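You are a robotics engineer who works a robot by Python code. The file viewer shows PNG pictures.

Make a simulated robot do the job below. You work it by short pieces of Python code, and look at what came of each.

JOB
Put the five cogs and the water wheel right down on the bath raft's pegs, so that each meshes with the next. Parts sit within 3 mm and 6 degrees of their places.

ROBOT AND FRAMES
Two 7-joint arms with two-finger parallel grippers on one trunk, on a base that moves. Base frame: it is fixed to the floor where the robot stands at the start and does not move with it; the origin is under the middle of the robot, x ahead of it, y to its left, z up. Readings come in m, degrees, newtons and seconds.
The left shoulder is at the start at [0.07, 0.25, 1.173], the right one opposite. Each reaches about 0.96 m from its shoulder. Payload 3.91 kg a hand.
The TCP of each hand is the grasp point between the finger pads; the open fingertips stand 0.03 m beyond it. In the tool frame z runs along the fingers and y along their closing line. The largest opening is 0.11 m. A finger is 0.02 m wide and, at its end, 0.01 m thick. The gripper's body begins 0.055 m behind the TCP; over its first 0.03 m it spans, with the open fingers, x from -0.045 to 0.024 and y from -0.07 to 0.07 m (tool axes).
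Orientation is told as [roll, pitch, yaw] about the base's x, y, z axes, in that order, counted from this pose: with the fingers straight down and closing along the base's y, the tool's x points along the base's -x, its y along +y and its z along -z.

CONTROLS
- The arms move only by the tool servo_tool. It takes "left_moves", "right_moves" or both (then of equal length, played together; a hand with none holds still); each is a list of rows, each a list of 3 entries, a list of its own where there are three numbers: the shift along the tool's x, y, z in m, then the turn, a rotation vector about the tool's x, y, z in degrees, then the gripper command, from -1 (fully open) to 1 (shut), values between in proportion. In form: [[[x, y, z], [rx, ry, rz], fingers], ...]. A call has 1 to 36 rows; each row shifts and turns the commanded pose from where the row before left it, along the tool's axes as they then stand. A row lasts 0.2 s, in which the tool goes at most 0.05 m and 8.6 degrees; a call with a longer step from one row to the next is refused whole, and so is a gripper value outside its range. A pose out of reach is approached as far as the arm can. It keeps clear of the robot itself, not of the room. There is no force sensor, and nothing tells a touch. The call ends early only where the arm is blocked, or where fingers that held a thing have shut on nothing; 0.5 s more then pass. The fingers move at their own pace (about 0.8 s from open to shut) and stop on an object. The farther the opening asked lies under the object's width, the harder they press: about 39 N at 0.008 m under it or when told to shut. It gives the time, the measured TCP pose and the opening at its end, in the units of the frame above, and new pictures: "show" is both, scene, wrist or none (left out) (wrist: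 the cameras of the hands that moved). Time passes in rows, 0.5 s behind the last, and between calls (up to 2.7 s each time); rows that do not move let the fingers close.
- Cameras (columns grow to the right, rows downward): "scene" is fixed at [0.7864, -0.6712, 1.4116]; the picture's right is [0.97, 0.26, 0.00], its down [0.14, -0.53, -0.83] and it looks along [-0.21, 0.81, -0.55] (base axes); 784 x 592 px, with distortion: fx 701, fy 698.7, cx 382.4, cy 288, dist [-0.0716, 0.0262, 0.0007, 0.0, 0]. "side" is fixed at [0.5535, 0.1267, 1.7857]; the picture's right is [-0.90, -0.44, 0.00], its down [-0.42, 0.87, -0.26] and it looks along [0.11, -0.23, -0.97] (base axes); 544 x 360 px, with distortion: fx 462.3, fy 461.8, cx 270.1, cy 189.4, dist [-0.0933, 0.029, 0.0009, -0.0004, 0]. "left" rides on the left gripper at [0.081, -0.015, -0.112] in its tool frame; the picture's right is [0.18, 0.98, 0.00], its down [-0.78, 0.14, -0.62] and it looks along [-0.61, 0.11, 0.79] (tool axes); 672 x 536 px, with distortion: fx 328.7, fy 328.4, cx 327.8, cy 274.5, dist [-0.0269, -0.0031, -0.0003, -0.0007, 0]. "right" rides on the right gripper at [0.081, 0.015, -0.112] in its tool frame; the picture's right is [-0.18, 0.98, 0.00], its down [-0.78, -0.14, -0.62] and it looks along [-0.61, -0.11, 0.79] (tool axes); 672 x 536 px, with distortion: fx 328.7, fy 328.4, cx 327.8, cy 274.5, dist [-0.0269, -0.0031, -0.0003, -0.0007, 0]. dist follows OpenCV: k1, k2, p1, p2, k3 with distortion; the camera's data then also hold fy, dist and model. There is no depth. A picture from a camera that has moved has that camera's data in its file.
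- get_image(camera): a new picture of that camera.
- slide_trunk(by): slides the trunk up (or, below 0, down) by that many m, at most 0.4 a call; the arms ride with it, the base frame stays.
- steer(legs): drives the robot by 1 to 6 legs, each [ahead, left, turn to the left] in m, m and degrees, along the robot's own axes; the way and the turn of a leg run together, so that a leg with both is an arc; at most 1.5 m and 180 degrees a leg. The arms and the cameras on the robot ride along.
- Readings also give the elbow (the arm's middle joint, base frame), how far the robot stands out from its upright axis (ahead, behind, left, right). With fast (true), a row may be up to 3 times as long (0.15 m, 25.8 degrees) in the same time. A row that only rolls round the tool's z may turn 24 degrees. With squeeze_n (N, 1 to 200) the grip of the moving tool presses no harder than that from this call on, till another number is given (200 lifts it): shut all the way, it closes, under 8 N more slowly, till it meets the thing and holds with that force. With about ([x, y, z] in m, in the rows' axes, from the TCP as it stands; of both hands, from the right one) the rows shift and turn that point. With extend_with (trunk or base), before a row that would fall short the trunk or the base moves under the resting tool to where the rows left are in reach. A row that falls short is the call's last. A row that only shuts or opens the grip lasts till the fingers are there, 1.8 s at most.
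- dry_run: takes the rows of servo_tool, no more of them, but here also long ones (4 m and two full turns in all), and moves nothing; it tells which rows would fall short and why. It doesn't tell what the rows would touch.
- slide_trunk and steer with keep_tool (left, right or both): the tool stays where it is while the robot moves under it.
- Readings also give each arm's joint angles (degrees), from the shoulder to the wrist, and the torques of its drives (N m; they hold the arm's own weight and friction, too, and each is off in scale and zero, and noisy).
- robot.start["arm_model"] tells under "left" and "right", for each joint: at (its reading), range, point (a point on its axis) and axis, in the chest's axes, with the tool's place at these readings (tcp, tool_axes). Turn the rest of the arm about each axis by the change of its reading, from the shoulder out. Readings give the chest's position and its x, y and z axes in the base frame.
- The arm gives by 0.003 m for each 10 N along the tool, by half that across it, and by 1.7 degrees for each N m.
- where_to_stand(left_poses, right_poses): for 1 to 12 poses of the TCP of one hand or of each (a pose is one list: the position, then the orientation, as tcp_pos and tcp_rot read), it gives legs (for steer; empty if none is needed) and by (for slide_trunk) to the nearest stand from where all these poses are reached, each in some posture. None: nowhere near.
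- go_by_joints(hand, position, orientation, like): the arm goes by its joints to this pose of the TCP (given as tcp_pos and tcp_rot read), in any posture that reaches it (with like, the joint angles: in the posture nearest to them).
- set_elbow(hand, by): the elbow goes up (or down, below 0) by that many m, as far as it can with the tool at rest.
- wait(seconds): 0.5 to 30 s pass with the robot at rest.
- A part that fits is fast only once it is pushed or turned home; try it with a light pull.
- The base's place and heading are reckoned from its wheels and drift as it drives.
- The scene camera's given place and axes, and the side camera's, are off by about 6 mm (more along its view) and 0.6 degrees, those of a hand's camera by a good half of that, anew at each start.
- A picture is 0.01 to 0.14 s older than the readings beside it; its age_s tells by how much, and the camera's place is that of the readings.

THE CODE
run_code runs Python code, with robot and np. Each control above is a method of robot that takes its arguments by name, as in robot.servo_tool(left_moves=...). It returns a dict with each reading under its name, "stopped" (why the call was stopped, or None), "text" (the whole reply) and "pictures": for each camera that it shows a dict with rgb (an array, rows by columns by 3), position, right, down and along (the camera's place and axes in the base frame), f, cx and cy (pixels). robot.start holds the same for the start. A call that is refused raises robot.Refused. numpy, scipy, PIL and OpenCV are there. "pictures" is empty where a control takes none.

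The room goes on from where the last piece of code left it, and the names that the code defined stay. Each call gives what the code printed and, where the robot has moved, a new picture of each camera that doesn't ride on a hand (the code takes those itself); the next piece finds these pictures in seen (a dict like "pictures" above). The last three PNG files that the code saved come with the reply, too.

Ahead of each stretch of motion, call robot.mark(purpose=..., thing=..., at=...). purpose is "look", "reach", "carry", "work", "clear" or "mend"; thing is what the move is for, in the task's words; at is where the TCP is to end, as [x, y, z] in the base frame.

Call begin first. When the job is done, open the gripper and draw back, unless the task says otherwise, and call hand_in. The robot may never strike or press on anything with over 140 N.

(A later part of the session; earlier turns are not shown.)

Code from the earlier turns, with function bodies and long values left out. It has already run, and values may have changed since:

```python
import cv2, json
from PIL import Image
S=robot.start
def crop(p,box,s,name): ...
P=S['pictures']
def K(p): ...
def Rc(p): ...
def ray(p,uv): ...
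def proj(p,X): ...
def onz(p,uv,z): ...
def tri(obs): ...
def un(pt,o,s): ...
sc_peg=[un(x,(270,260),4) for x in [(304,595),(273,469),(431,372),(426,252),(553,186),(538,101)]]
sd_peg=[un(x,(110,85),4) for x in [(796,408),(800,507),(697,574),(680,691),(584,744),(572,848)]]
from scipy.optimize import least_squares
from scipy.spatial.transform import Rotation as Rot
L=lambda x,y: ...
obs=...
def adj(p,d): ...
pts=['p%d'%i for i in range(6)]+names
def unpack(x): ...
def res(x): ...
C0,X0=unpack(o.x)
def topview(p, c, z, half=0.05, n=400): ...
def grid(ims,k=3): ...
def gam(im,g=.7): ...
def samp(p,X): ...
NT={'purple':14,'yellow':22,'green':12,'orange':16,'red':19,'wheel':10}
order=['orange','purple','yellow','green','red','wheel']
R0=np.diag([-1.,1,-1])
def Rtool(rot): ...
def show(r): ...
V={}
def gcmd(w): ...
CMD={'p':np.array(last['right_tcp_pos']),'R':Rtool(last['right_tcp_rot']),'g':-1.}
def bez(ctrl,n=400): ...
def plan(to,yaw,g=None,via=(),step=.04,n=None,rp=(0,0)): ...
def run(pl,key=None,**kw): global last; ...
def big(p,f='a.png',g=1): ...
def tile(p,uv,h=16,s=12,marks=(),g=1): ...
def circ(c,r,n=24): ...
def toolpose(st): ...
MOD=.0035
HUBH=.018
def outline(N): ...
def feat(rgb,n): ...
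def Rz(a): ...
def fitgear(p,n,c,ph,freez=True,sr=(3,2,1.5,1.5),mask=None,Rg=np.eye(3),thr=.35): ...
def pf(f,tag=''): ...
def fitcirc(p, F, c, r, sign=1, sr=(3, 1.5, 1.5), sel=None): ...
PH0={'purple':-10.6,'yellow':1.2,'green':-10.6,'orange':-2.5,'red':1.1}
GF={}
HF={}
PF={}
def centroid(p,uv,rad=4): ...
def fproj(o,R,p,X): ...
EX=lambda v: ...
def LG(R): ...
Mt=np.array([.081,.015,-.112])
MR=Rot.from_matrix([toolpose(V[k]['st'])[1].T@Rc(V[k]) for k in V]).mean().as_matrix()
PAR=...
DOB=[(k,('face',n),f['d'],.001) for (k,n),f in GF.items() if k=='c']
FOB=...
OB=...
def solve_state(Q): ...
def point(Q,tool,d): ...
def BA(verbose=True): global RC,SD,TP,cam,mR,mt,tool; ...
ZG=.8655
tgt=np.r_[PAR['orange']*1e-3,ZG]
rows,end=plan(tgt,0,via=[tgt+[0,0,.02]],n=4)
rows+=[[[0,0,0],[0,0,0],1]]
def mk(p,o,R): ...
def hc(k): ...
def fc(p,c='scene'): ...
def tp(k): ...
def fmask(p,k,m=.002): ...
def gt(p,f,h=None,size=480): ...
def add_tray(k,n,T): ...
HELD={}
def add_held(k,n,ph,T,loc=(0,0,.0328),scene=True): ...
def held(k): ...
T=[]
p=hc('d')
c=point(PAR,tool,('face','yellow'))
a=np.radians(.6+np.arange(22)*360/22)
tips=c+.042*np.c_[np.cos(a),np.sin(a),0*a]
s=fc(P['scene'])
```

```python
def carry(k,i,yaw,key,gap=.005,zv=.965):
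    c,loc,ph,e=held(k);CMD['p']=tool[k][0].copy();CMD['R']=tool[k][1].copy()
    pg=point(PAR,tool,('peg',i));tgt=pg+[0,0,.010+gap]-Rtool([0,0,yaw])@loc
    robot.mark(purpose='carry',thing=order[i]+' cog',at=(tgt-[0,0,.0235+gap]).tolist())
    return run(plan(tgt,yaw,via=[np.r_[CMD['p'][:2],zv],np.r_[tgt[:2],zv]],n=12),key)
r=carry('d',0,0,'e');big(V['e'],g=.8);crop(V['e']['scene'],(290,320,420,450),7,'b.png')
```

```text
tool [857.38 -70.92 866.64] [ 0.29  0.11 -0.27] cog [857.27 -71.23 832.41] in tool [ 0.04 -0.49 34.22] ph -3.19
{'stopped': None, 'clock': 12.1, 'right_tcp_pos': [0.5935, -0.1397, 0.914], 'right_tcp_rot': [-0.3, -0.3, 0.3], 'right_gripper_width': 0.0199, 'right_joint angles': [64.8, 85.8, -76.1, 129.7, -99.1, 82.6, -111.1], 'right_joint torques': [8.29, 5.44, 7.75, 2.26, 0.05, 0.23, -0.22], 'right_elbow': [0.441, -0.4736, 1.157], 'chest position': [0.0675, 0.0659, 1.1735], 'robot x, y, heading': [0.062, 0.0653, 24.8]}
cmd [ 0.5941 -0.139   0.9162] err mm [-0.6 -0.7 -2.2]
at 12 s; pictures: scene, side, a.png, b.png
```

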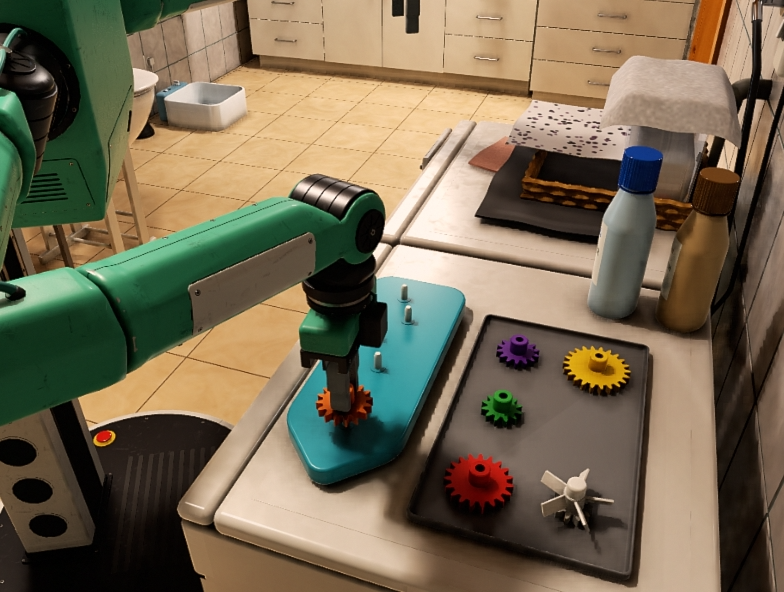

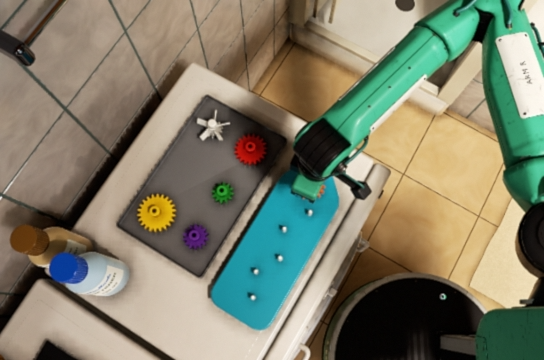

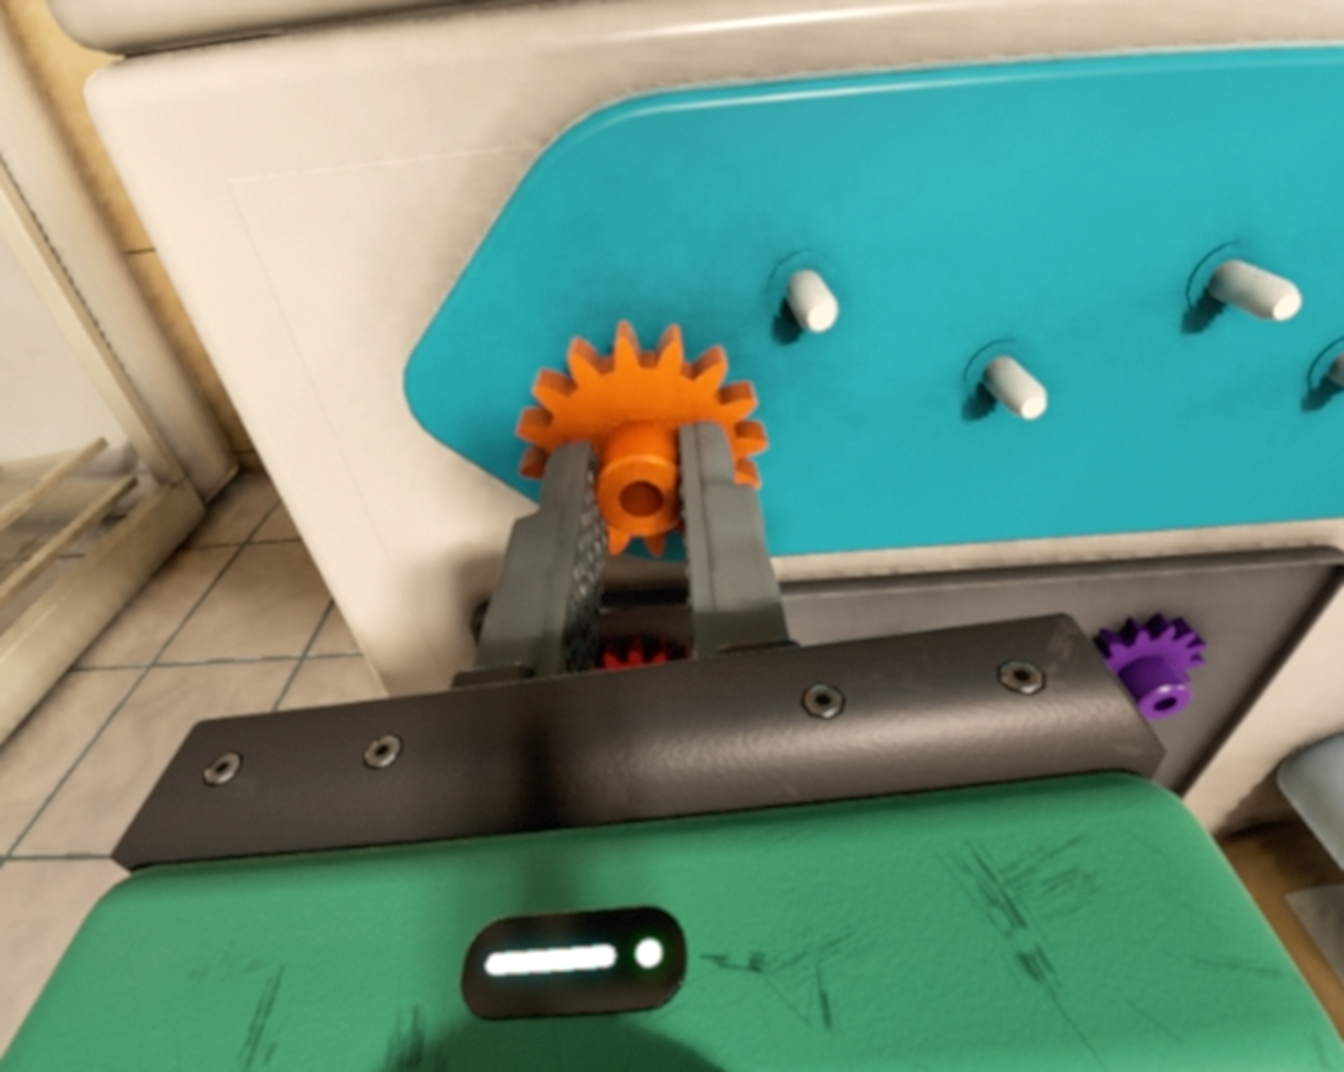

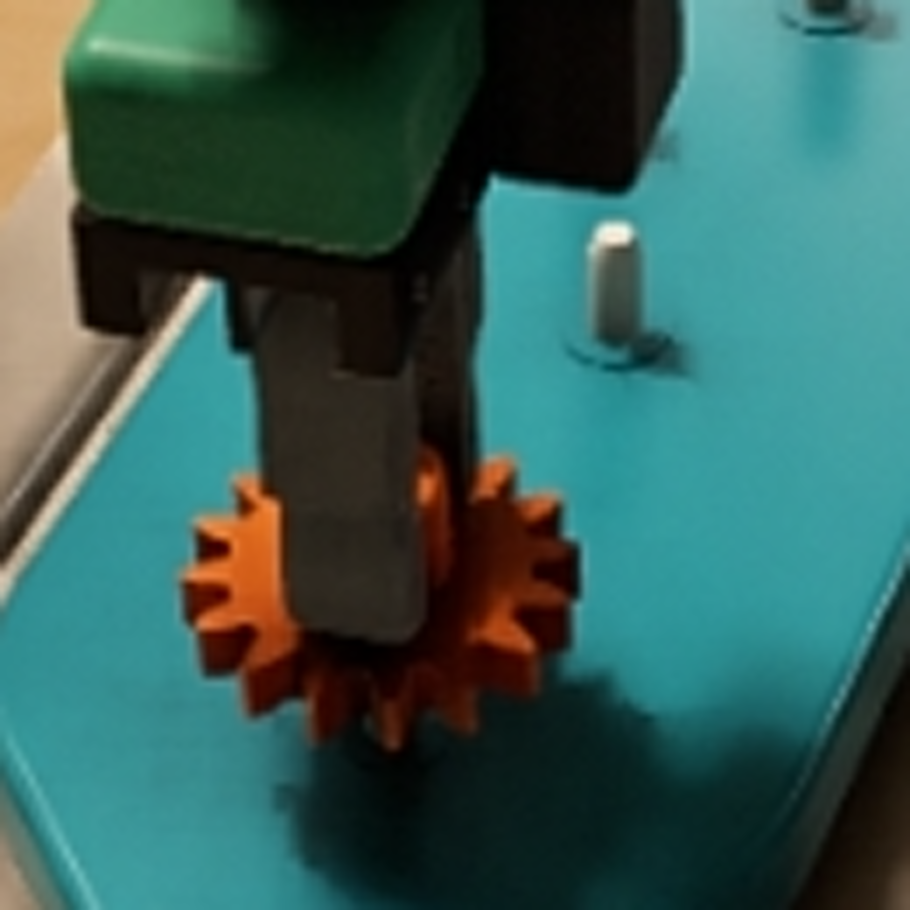

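```python
def add_pegs(k,idx,T):
    p=hc(k);PAR.setdefault('t'+k,np.zeros(6));tt=[]
    for i in idx:
        X=point(PAR,tool,('peg',i));u=proj(p,X);F=cv2.GaussianBlur(p['rgb'][...,0].astype(float),(0,0),.5)
        a,b=np.round(u).astype(int);m=F[max(b-6,0):b+7,max(a-6,0):a+7].max()
        h=fitcirc(p,(p['rgb'][...,0]/m)**6*255,X,.0028,1,sr=(4,3,2,1.5));print('peg',i,(h['uv']-u).round(2),round(h['r'],2),round(h['rms'],2))
        OB.append((k,('peg',i),h['uv'],.3));tt.append(cv2.resize(tile(p,h['uv'],11,11,[h['pts']],g=1.5),(240,240)))
    while len(tt)<4: tt.append(np.zeros((240,240,3),np.uint8))
    T.append(grid(tt[:4],2))
T=[];add_pegs('e',[1,2,3],T);add_held('e','orange',-2.7,T,(0,0,.0342));BA(False);c,loc,ph,e=held('e');print(PAR['mount'].round(2),PAR['z'].round(2),'peg',PAR['p0'].round(2))
print([round((np.linalg.norm(point(PAR,tool,d)-cam[c_][0])-dd)*1e3,1) for c_,d,dd,s in DOB])
Image.fromarray(grid(T)).save('a.png')
p=hc('e');Image.fromarray(np.hstack([tile(p,proj(p,np.r_[PAR['p%d'%i],850]*1e-3),35,9,[proj(p,circ(np.r_[PAR['p%d'%i],z]*1e-3,r_)) for z,r_ in[(843,.0045),(843,.009),(842,.009)]]) for i in(2,3)])).save('b.png')
```

```text
peg 1 [-1.77  0.2 ] 2.93 0.18
peg 2 [-2.2  -0.04] 2.75 0.19
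peg 3 [-2.82 -0.16] 2.78 0.18
held hand [ 594.4 -140.5  878.2] ph -2.6 bias 0.29 n 67 rms 0.23
hole px [320.15 249.26] face px [320.45 228.91]
held scene [ 592.1 -136.6  878.2] ph -2.6 bias 0.15 n 78 rms 0.25
cost 69.4 n 215
tool [ 593.41 -139.09  914.3 ] [-0.25 -0.28  0.25] cog [ 593.07 -139.53  880.67] in tool [ 0.51 -0.29 33.63] ph -2.58
[ 0.44  1.83  3.41 -0.38 -0.14 -0.11] [866.87 832.18  18.18 863.02] peg [ 594.15 -139.61]
[np.float64(-4.3), np.float64(-3.0), np.float64(-1.0), np.float64(-2.3), np.float64(-2.4)]
at 12 s; pictures: a.png, b.png
```

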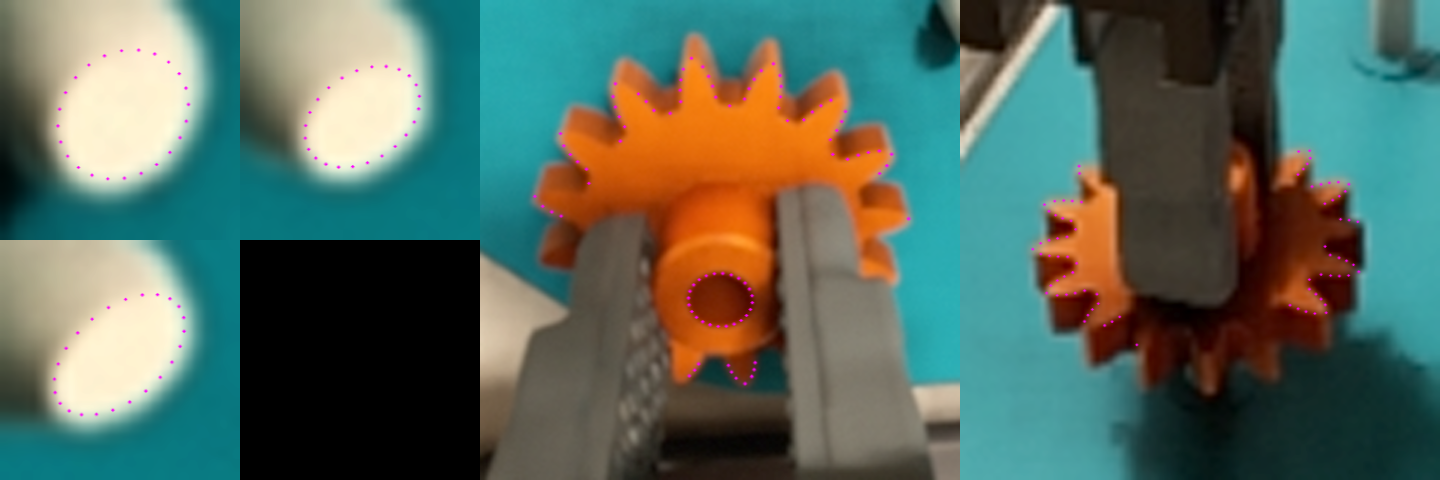

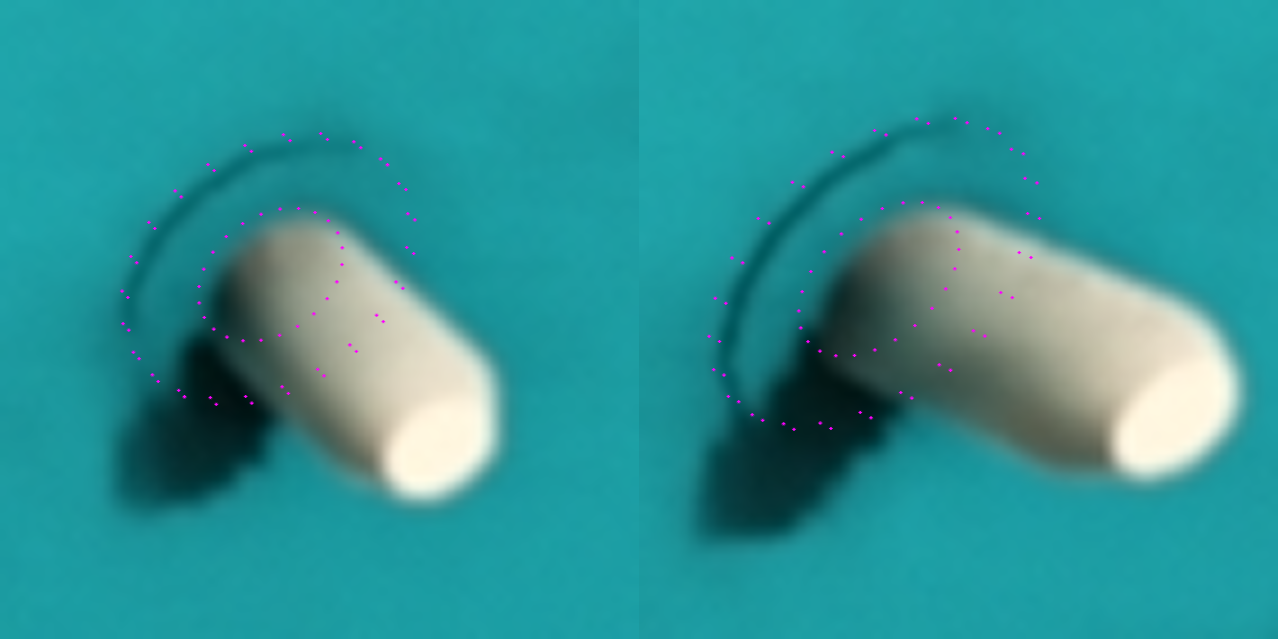

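```python
class _D(list):
    def append(s,x): list.append(s,(x[0],x[1],x[2]*.988,.002))
_old=list(DOB);DOB=_D()
for x in _old: DOB.append(x)
BA(False)
def lower(k,i,dyaw,key,depth=.0224,n=8):
    c,loc,ph,e=held(k);CMD['p']=tool[k][0].copy();CMD['R']=tool[k][1].copy();yaw=e[2]+dyaw
    pg=point(PAR,tool,('peg',i));tgt=pg+[0,0,.010-depth]-Rtool([0,0,yaw])@loc;print('move',((tgt-CMD['p'])*1e3).round(2))
    mid=np.r_[tgt[:2],CMD['p'][2]-max(0,c[2]-.010-pg[2])*.8]
    r1,e1=plan(mid,yaw,n=2);CMD.update(e1)
    d=e1['R'].T@(tgt-mid);w=np.ones(n-2);w[0]=.6;w[-1]=.5;w/=w.sum()
    e1['p']=tgt
    return run((r1+[[(d*x).tolist(),[0,0,0],1] for x in w],e1),key)
r=lower('e',0,0,'f')
T=[];add_pegs('f',[1,2],T);add_held('f','orange',-2.7,T,(0,0,.0338));BA(False);c,loc,ph,e=held('f');print('peg',PAR['p0'].round(2),PAR['z'].round(2))
Image.fromarray(grid(T)).save('a.png')
def raftcheck(p,idx): print('raft px shift',[(centroid(p,sc_peg[i])-centroid(P['scene'],sc_peg[i])).round(2) for i in idx])
raftcheck(V['f']['scene'],[4,5])
```

```text
cost 55.8 n 215
tool [ 593.55 -138.92  914.43] [-0.22 -0.3   0.25] cog [ 593.05 -139.31  881.18] in tool [ 0.68 -0.26 33.25] ph -2.60
move [  1.3   -0.27 -26.17]
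{'stopped': None, 'clock': 14.0, 'right_tcp_pos': [0.5947, -0.14, 0.8886], 'right_tcp_rot': [0.1, 0.2, 0.1], 'right_gripper_width': 0.0199, 'right_joint angles': [62.2, 84.9, -77.6, 128.1, -101.3, 79.5, -111.4], 'right_joint torques': [7.41, 5.84, 6.82, 2.44, 0.0, -0.07, -0.1], 'right_elbow': [0.4429, -0.4706, 1.1544], 'chest position': [0.067, 0.0659, 1.1736], 'robot x, y, heading': [0.062, 0.0653, 24.8]}
cmd [ 0.5949 -0.1392  0.8883] err mm [-0.2 -0.8  0.3]
peg 1 [-3.17 -0.23] 2.78 0.17
peg 2 [-3.13 -0.4 ] 2.68 0.02
held hand [ 595.4 -140.6  853. ] ph -2.7 bias 0.33 n 74 rms 0.14
hole px [320.15 249.04] face px [320.46 229.15]
held scene [ 593.3 -136.5  853. ] ph -2.9 bias 0.14 n 79 rms 0.19
cost 59.3 n 229
tool [ 594.66 -139.13  889.38] [0.06 0.22 0.11] cog [ 594.21 -139.46  855.7 ] in tool [ 0.31 -0.37 33.69] ph -2.71
peg [ 594.17 -139.66] [867.32 832.81  18.09 863.43]
raft px shift [array([0.01, 0.01]), array([-0.,  0.])]
at 14 s; pictures: scene, side, a.png
```

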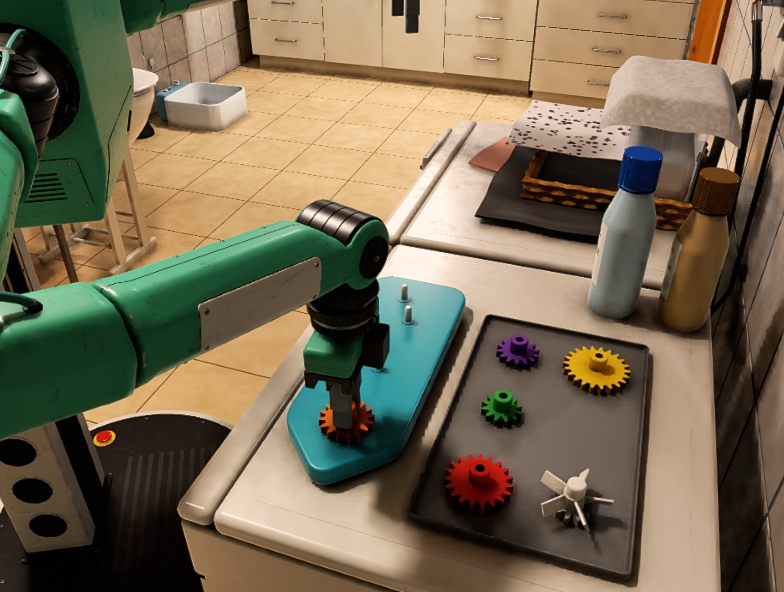

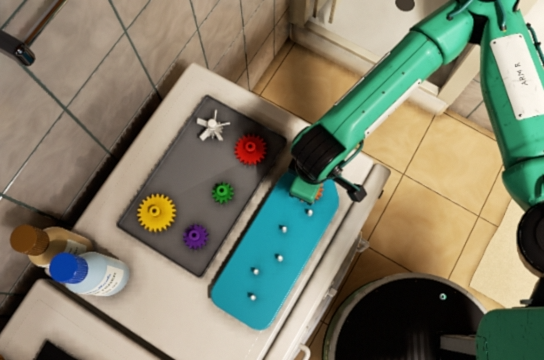

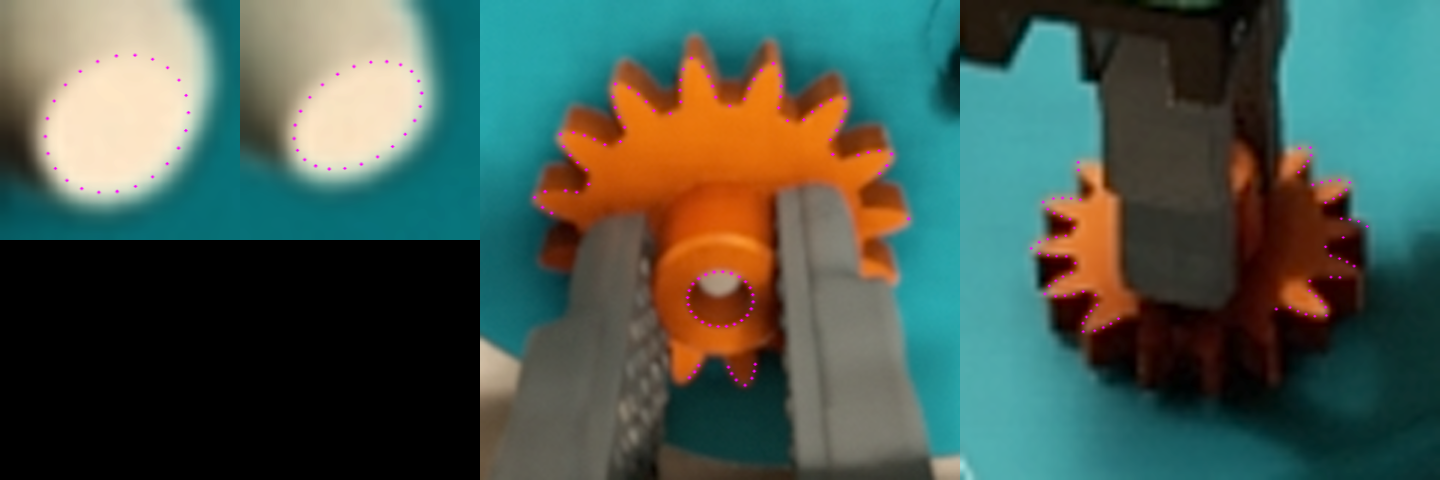

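```python
PHS={0:-2.7}
def want(i):
    d=PAR['p%d'%i]-PAR['p%d'%(i-1)];th=np.degrees(np.arctan2(d[1],d[0]));N0,N1=NT[order[i-1]],NT[order[i]]
    return th+180-(.5-(th-PHS[i-1])*N0/360)*360/N1
def wrap(a,N): q=360/N;return (a+q/2)%q-q/2
PHT={'purple':-11.35,'yellow':.65,'green':-10.95,'red':.55}
def fetch(k,i,key,zg=.8655,w=.044):
    n=order[i];yaw=-wrap(want(i)-PHT[n],NT[n]);print('pick yaw',yaw)
    CMD['p']=tool[k][0].copy();CMD['R']=tool[k][1].copy()
    robot.mark(purpose='clear',thing=order[i-1]+' cog',at=CMD['p'].tolist())
    robot.servo_tool(right_moves=[[[0,0,0],[0,0,0],gcmd(w)]]);CMD['g']=gcmd(w)
    tgt=np.r_[PAR[n]*1e-3,zg]
    robot.mark(purpose='reach',thing=n+' cog',at=tgt.tolist())
    rows,end=plan(tgt,yaw,via=[np.r_[CMD['p'][:2],.975],np.r_[tgt[:2],.965],np.r_[tgt[:2],.91]],n=13)
    rows+=[[[0,0,0],[0,0,0],CMD['g']],[[0,0,0],[0,0,0],1]];end['g']=1.
    return run((rows,end),key)
r=fetch('f',1,'g');big(V['g'],g=.8)
T=[];add_held('g','purple',PHT['purple'],T);BA(False);held('g');Image.fromarray(grid(T)).save('b.png')
```

```text
pick yaw 5.167706662363077
{'stopped': None, 'clock': 18.9, 'right_tcp_pos': [0.7658, 0.0515, 0.8639], 'right_tcp_rot': [0.0, 0.0, 5.4], 'right_gripper_width': 0.0195, 'right_joint angles': [70.8, 47.9, -79.0, 89.9, -102.9, 86.4, -119.5], 'right_joint torques': [20.68, 3.13, 9.24, 3.26, -0.03, 0.18, -0.1], 'right_elbow': [0.5914, -0.2779, 1.0822], 'chest position': [0.0666, 0.067, 1.1724], 'robot x, y, heading': [0.062, 0.0653, 24.8]}
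cmd [0.766  0.0521 0.8655] err mm [-0.2 -0.6 -1.6]
held hand [767.6  51.  829.3] ph -12.0 bias 0.35 n 50 rms 0.16
hole px [320.09 252.48] face px [320.67 231.66]
held scene [766.   55.8 829.3] ph -11.9 bias 0.16 n 55 rms 0.13
cost 61.6 n 239
tool [765.59  52.06 864.42] [-0.06 -0.03  5.41] cog [765.93  51.63 832.4 ] in tool [-0.28 -0.43 32.02] ph -11.97
at 19 s; pictures: scene, side, a.png, b.png
```

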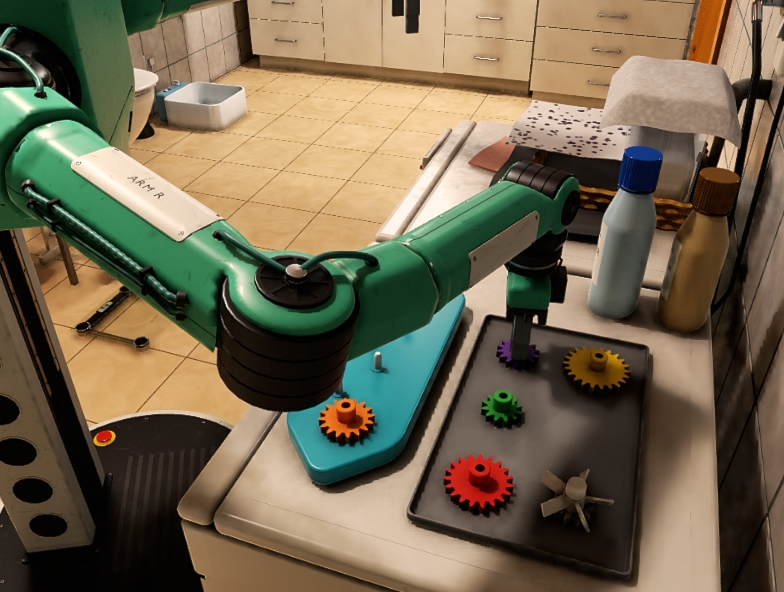

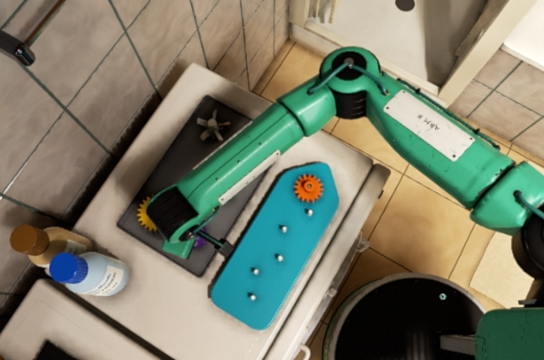

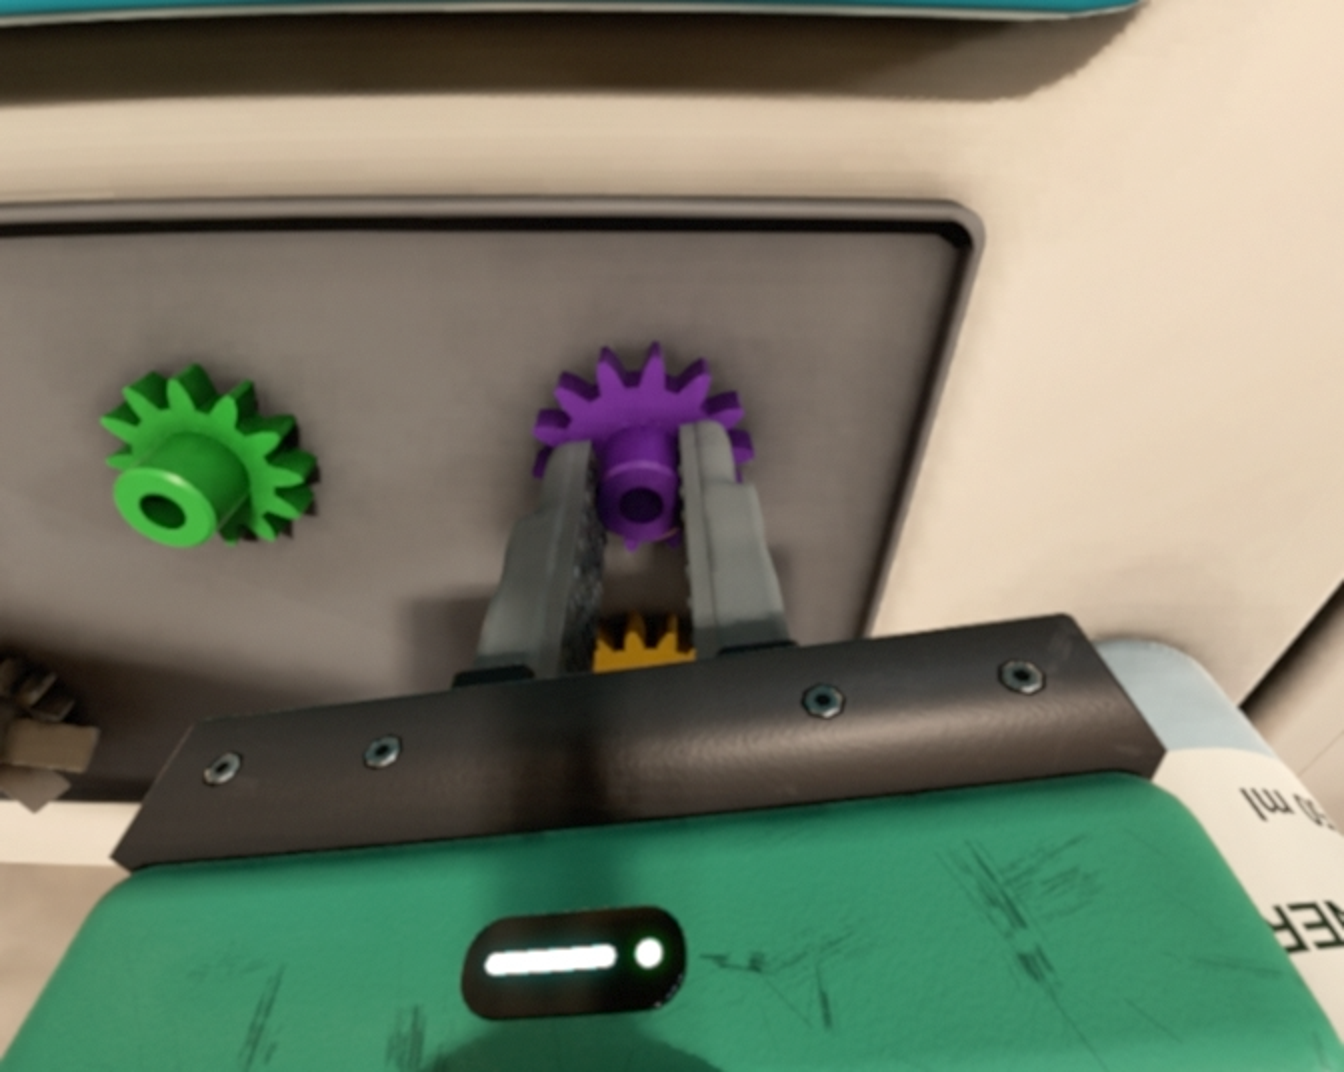

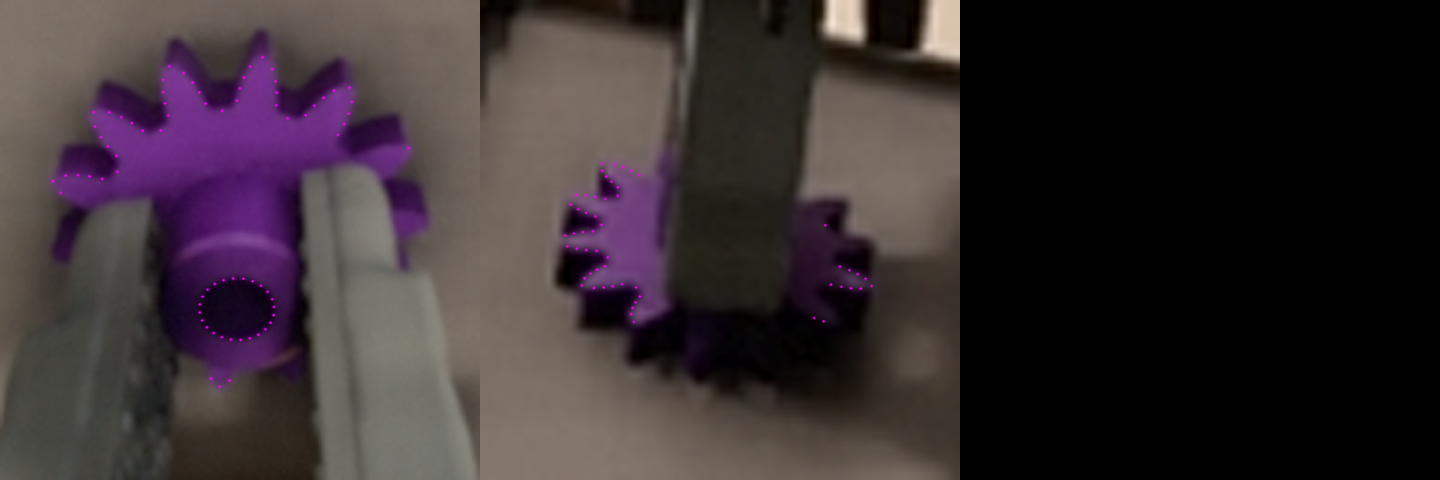

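```python
def seat(i,cams=('scene','side')):
    n=order[i];c=point(PAR,tool,('peg',i))-[0,0,.012];o=[];phs=[]
    for cn in cams:
        p=fc(robot.get_image(camera=cn)['pictures'][cn],cn);f=fitgear(p,n,c,PHS[i],False,(1.5,1.2,1,1));pf(f,'seat '+n+' '+cn);o.append((p,f['uv']));phs.append(f['ph'])
    if len(o)>1: X,rr=tri(o);print(' rel peg top',((X-point(PAR,tool,('peg',i)))*1e3).round(2),rr)
    return phs[0]
PHS[0]=seat(0)
c,loc,ph,e=held('g');yaw=e[2]+wrap(want(1)-ph,14);print(yaw)
r=carry('g',1,yaw,'h',gap=.006);big(V['h'],g=.8)
```

```text
seat orange scene [ 594.1 -139.1  855.3] ph -2.7 bias 0.16 n 141 rms 0.14
seat orange side [ 594.4 -139.6  855.3] ph -2.7 bias 0.27 n 144 rms 0.21
 rel peg top [  0.15   0.27 -11.59] [array([ 0., -0.]), array([0., 0.])]
tool [765.59  52.06 864.42] [-0.06 -0.03  5.41] cog [765.93  51.63 832.4 ] in tool [-0.28 -0.43 32.02] ph -11.97
0.8618460846818463
tool [765.59  52.06 864.42] [-0.06 -0.03  5.41] cog [765.93  51.63 832.4 ] in tool [-0.28 -0.43 32.02] ph -11.97
{'stopped': None, 'clock': 21.7, 'right_tcp_pos': [0.5701, -0.0929, 0.9148], 'right_tcp_rot': [0.1, -0.1, 0.7], 'right_gripper_width': 0.0195, 'right_joint angles': [66.3, 79.4, -77.0, 133.1, -100.4, 85.2, -102.3], 'right_joint torques': [9.49, 4.88, 7.58, 2.34, -0.02, 0.22, -0.08], 'right_elbow': [0.4738, -0.4494, 1.1364], 'chest position': [0.0658, 0.0664, 1.1735], 'robot x, y, heading': [0.062, 0.0653, 24.8]}
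cmd [ 0.5699 -0.092   0.9153] err mm [ 0.2 -0.9 -0.5]
at 22 s; pictures: scene, side, a.png
```

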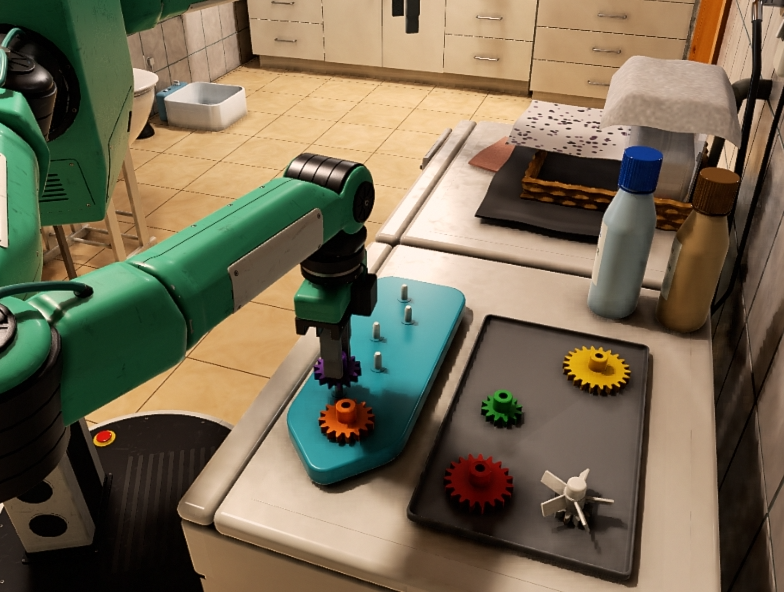

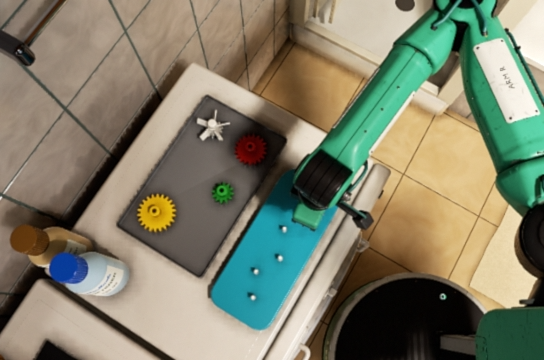

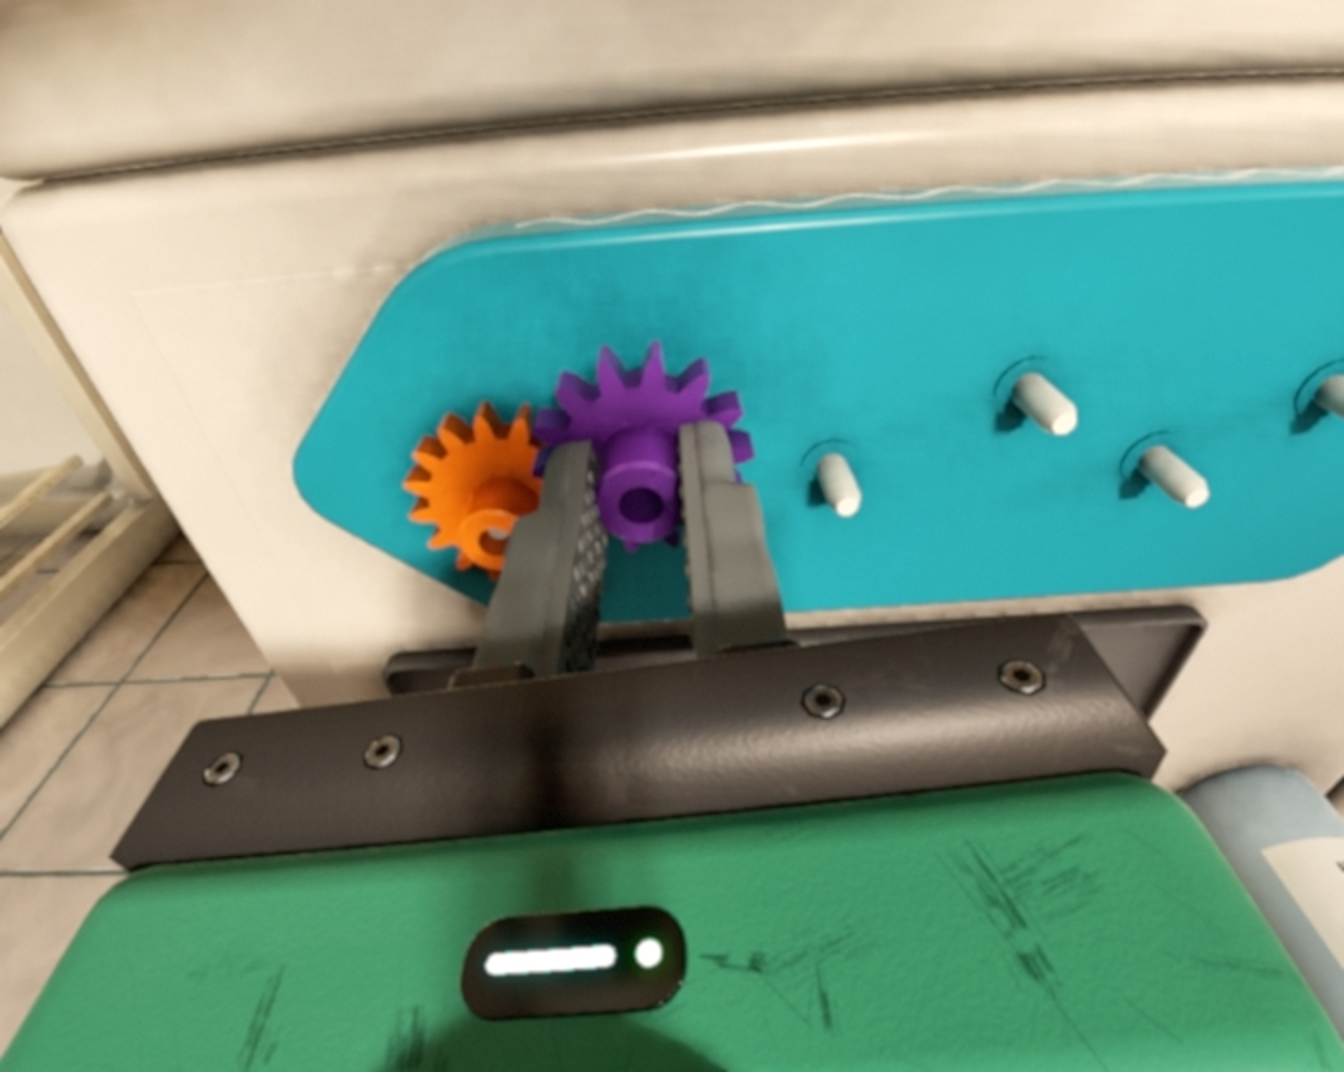

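```python
def poly(N,c,ph):
    rp=N*MOD/2;pr=[(rp-1.2*MOD,.0029),(rp-.0012,.0026),(rp+.0004,.0022),(rp+.002,.0016),(rp+MOD,.0008)];t=[(r,-h) for r,h in pr]+[(r,h) for r,h in pr[::-1]]
    return np.vstack([np.array(t)@Rz(ph+360*k/N)[:2,:2].T for k in range(N)])+c[:2]
def meshplot(i,c,ph):
    im=np.full((480,480,3),255,np.uint8);a=PAR['p%d'%(i-1)]*1e-3;b=PAR['p%d'%i]*1e-3;m=(a+b)/2
    for q,col in[(poly(NT[order[i-1]],a,PHS[i-1]),(200,0,0)),(poly(NT[order[i]],b,ph),(0,0,200))]:
        cv2.polylines(im,[np.int32(((q-m)*[5000,-5000]+240)*16)],True,col,1,cv2.LINE_AA,4)
    return im
def check(k,i,pegs,loc,f='a.png'):
    T=[]
    if pegs: add_pegs(k,pegs,T)
    add_held(k,order[i],want(i),T,loc);BA(False);c,loc,ph,e=held(k);dy=wrap(want(i)-ph,NT[order[i]])
    print('cog - peg top',((c-point(PAR,tool,('peg',i)))*1e3).round(2),'dyaw %.2f'%dy);T.append(meshplot(i,c,ph));Image.fromarray(grid(T,2)).save(f);return loc,dy
loc,dy=check('h',1,[2,3,4],loc)
```

```text
peg 2 [-1.52  0.04] 2.78 0.17
peg 3 [-1.89  0.07] 2.83 0.19
peg 4 [-1.79  0.32] 2.66 0.18
held hand [571.  -93.4 881.7] ph 420.2 bias 0.09 n 39 rms 0.24
hole px [320.08 252.43] face px [320.48 231.62]
held scene [569.4 -89.9 881.7] ph 420.3 bias 0.12 n 37 rms 0.19
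cost 64.7 n 255
tool [570.17 -92.35 915.02] [ 0.12 -0.1   0.8 ] cog [570.03 -92.66 883.71] in tool [ 0.19 -0.37 31.3 ] ph 60.37
cog - peg top [-0.16  0.01 16.51] dyaw 0.29
at 22 s; pictures: a.png
```

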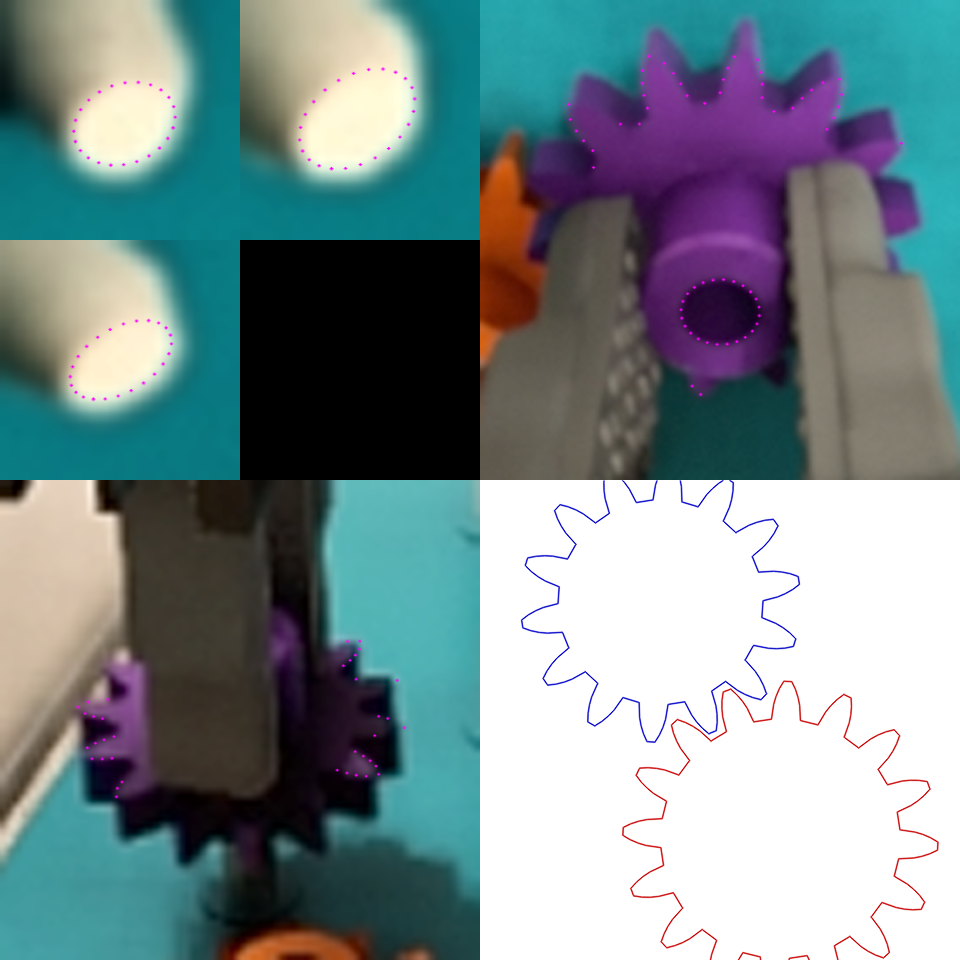

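```python
r=lower('h',1,dy,'i',depth=.0220)
loc,dy=check('i',1,[2,3,4],loc);raftcheck(V['i']['scene'],[4,5]);big(V['i'],'b.png',.8)
```

```text
tool [570.17 -92.35 915.02] [ 0.12 -0.1   0.8 ] cog [570.03 -92.66 883.71] in tool [ 0.19 -0.37 31.3 ] ph 60.37
move [  0.21   0.06 -28.51]
{'stopped': None, 'clock': 23.6, 'right_tcp_pos': [0.5692, -0.0909, 0.8879], 'right_tcp_rot': [0.0, -0.1, 0.7], 'right_gripper_width': 0.0195, 'right_joint angles': [63.4, 78.5, -78.8, 132.0, -104.2, 82.4, -102.0], 'right_joint torques': [9.05, 4.8, 7.22, 2.83, 0.06, -0.29, -0.15], 'right_elbow': [0.4762, -0.4477, 1.1369], 'chest position': [0.0657, 0.0661, 1.1735], 'robot x, y, heading': [0.062, 0.0653, 24.8]}
cmd [ 0.5704 -0.0923  0.8865] err mm [-1.2  1.4  1.4]
peg 2 [ 2.34 -0.49] 2.71 0.18
peg 3 [ 3.61 -0.69] 2.82 0.19
peg 4 [3.39 0.08] 2.66 0.17
held hand [570.9 -91.6 853.3] ph 420.4 bias 0.36 n 44 rms 0.21
hole px [319.96 252.08] face px [320.61 231.55]
held scene [569.  -89.2 853.3] ph 420.7 bias 0.15 n 44 rms 0.16
cost 69.7 n 271
tool [570.05 -91.72 887.28] [-0.05 -0.05  0.77] cog [569.76 -92.07 855.95] in tool [ 0.31 -0.32 31.32] ph 60.56
cog - peg top [ -0.35   0.5  -11.31] dyaw 0.06
raft px shift [array([-0.07, -0.05]), array([ 0.05, -0.07])]
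at 24 s; pictures: scene, side, a.png, b.png
```

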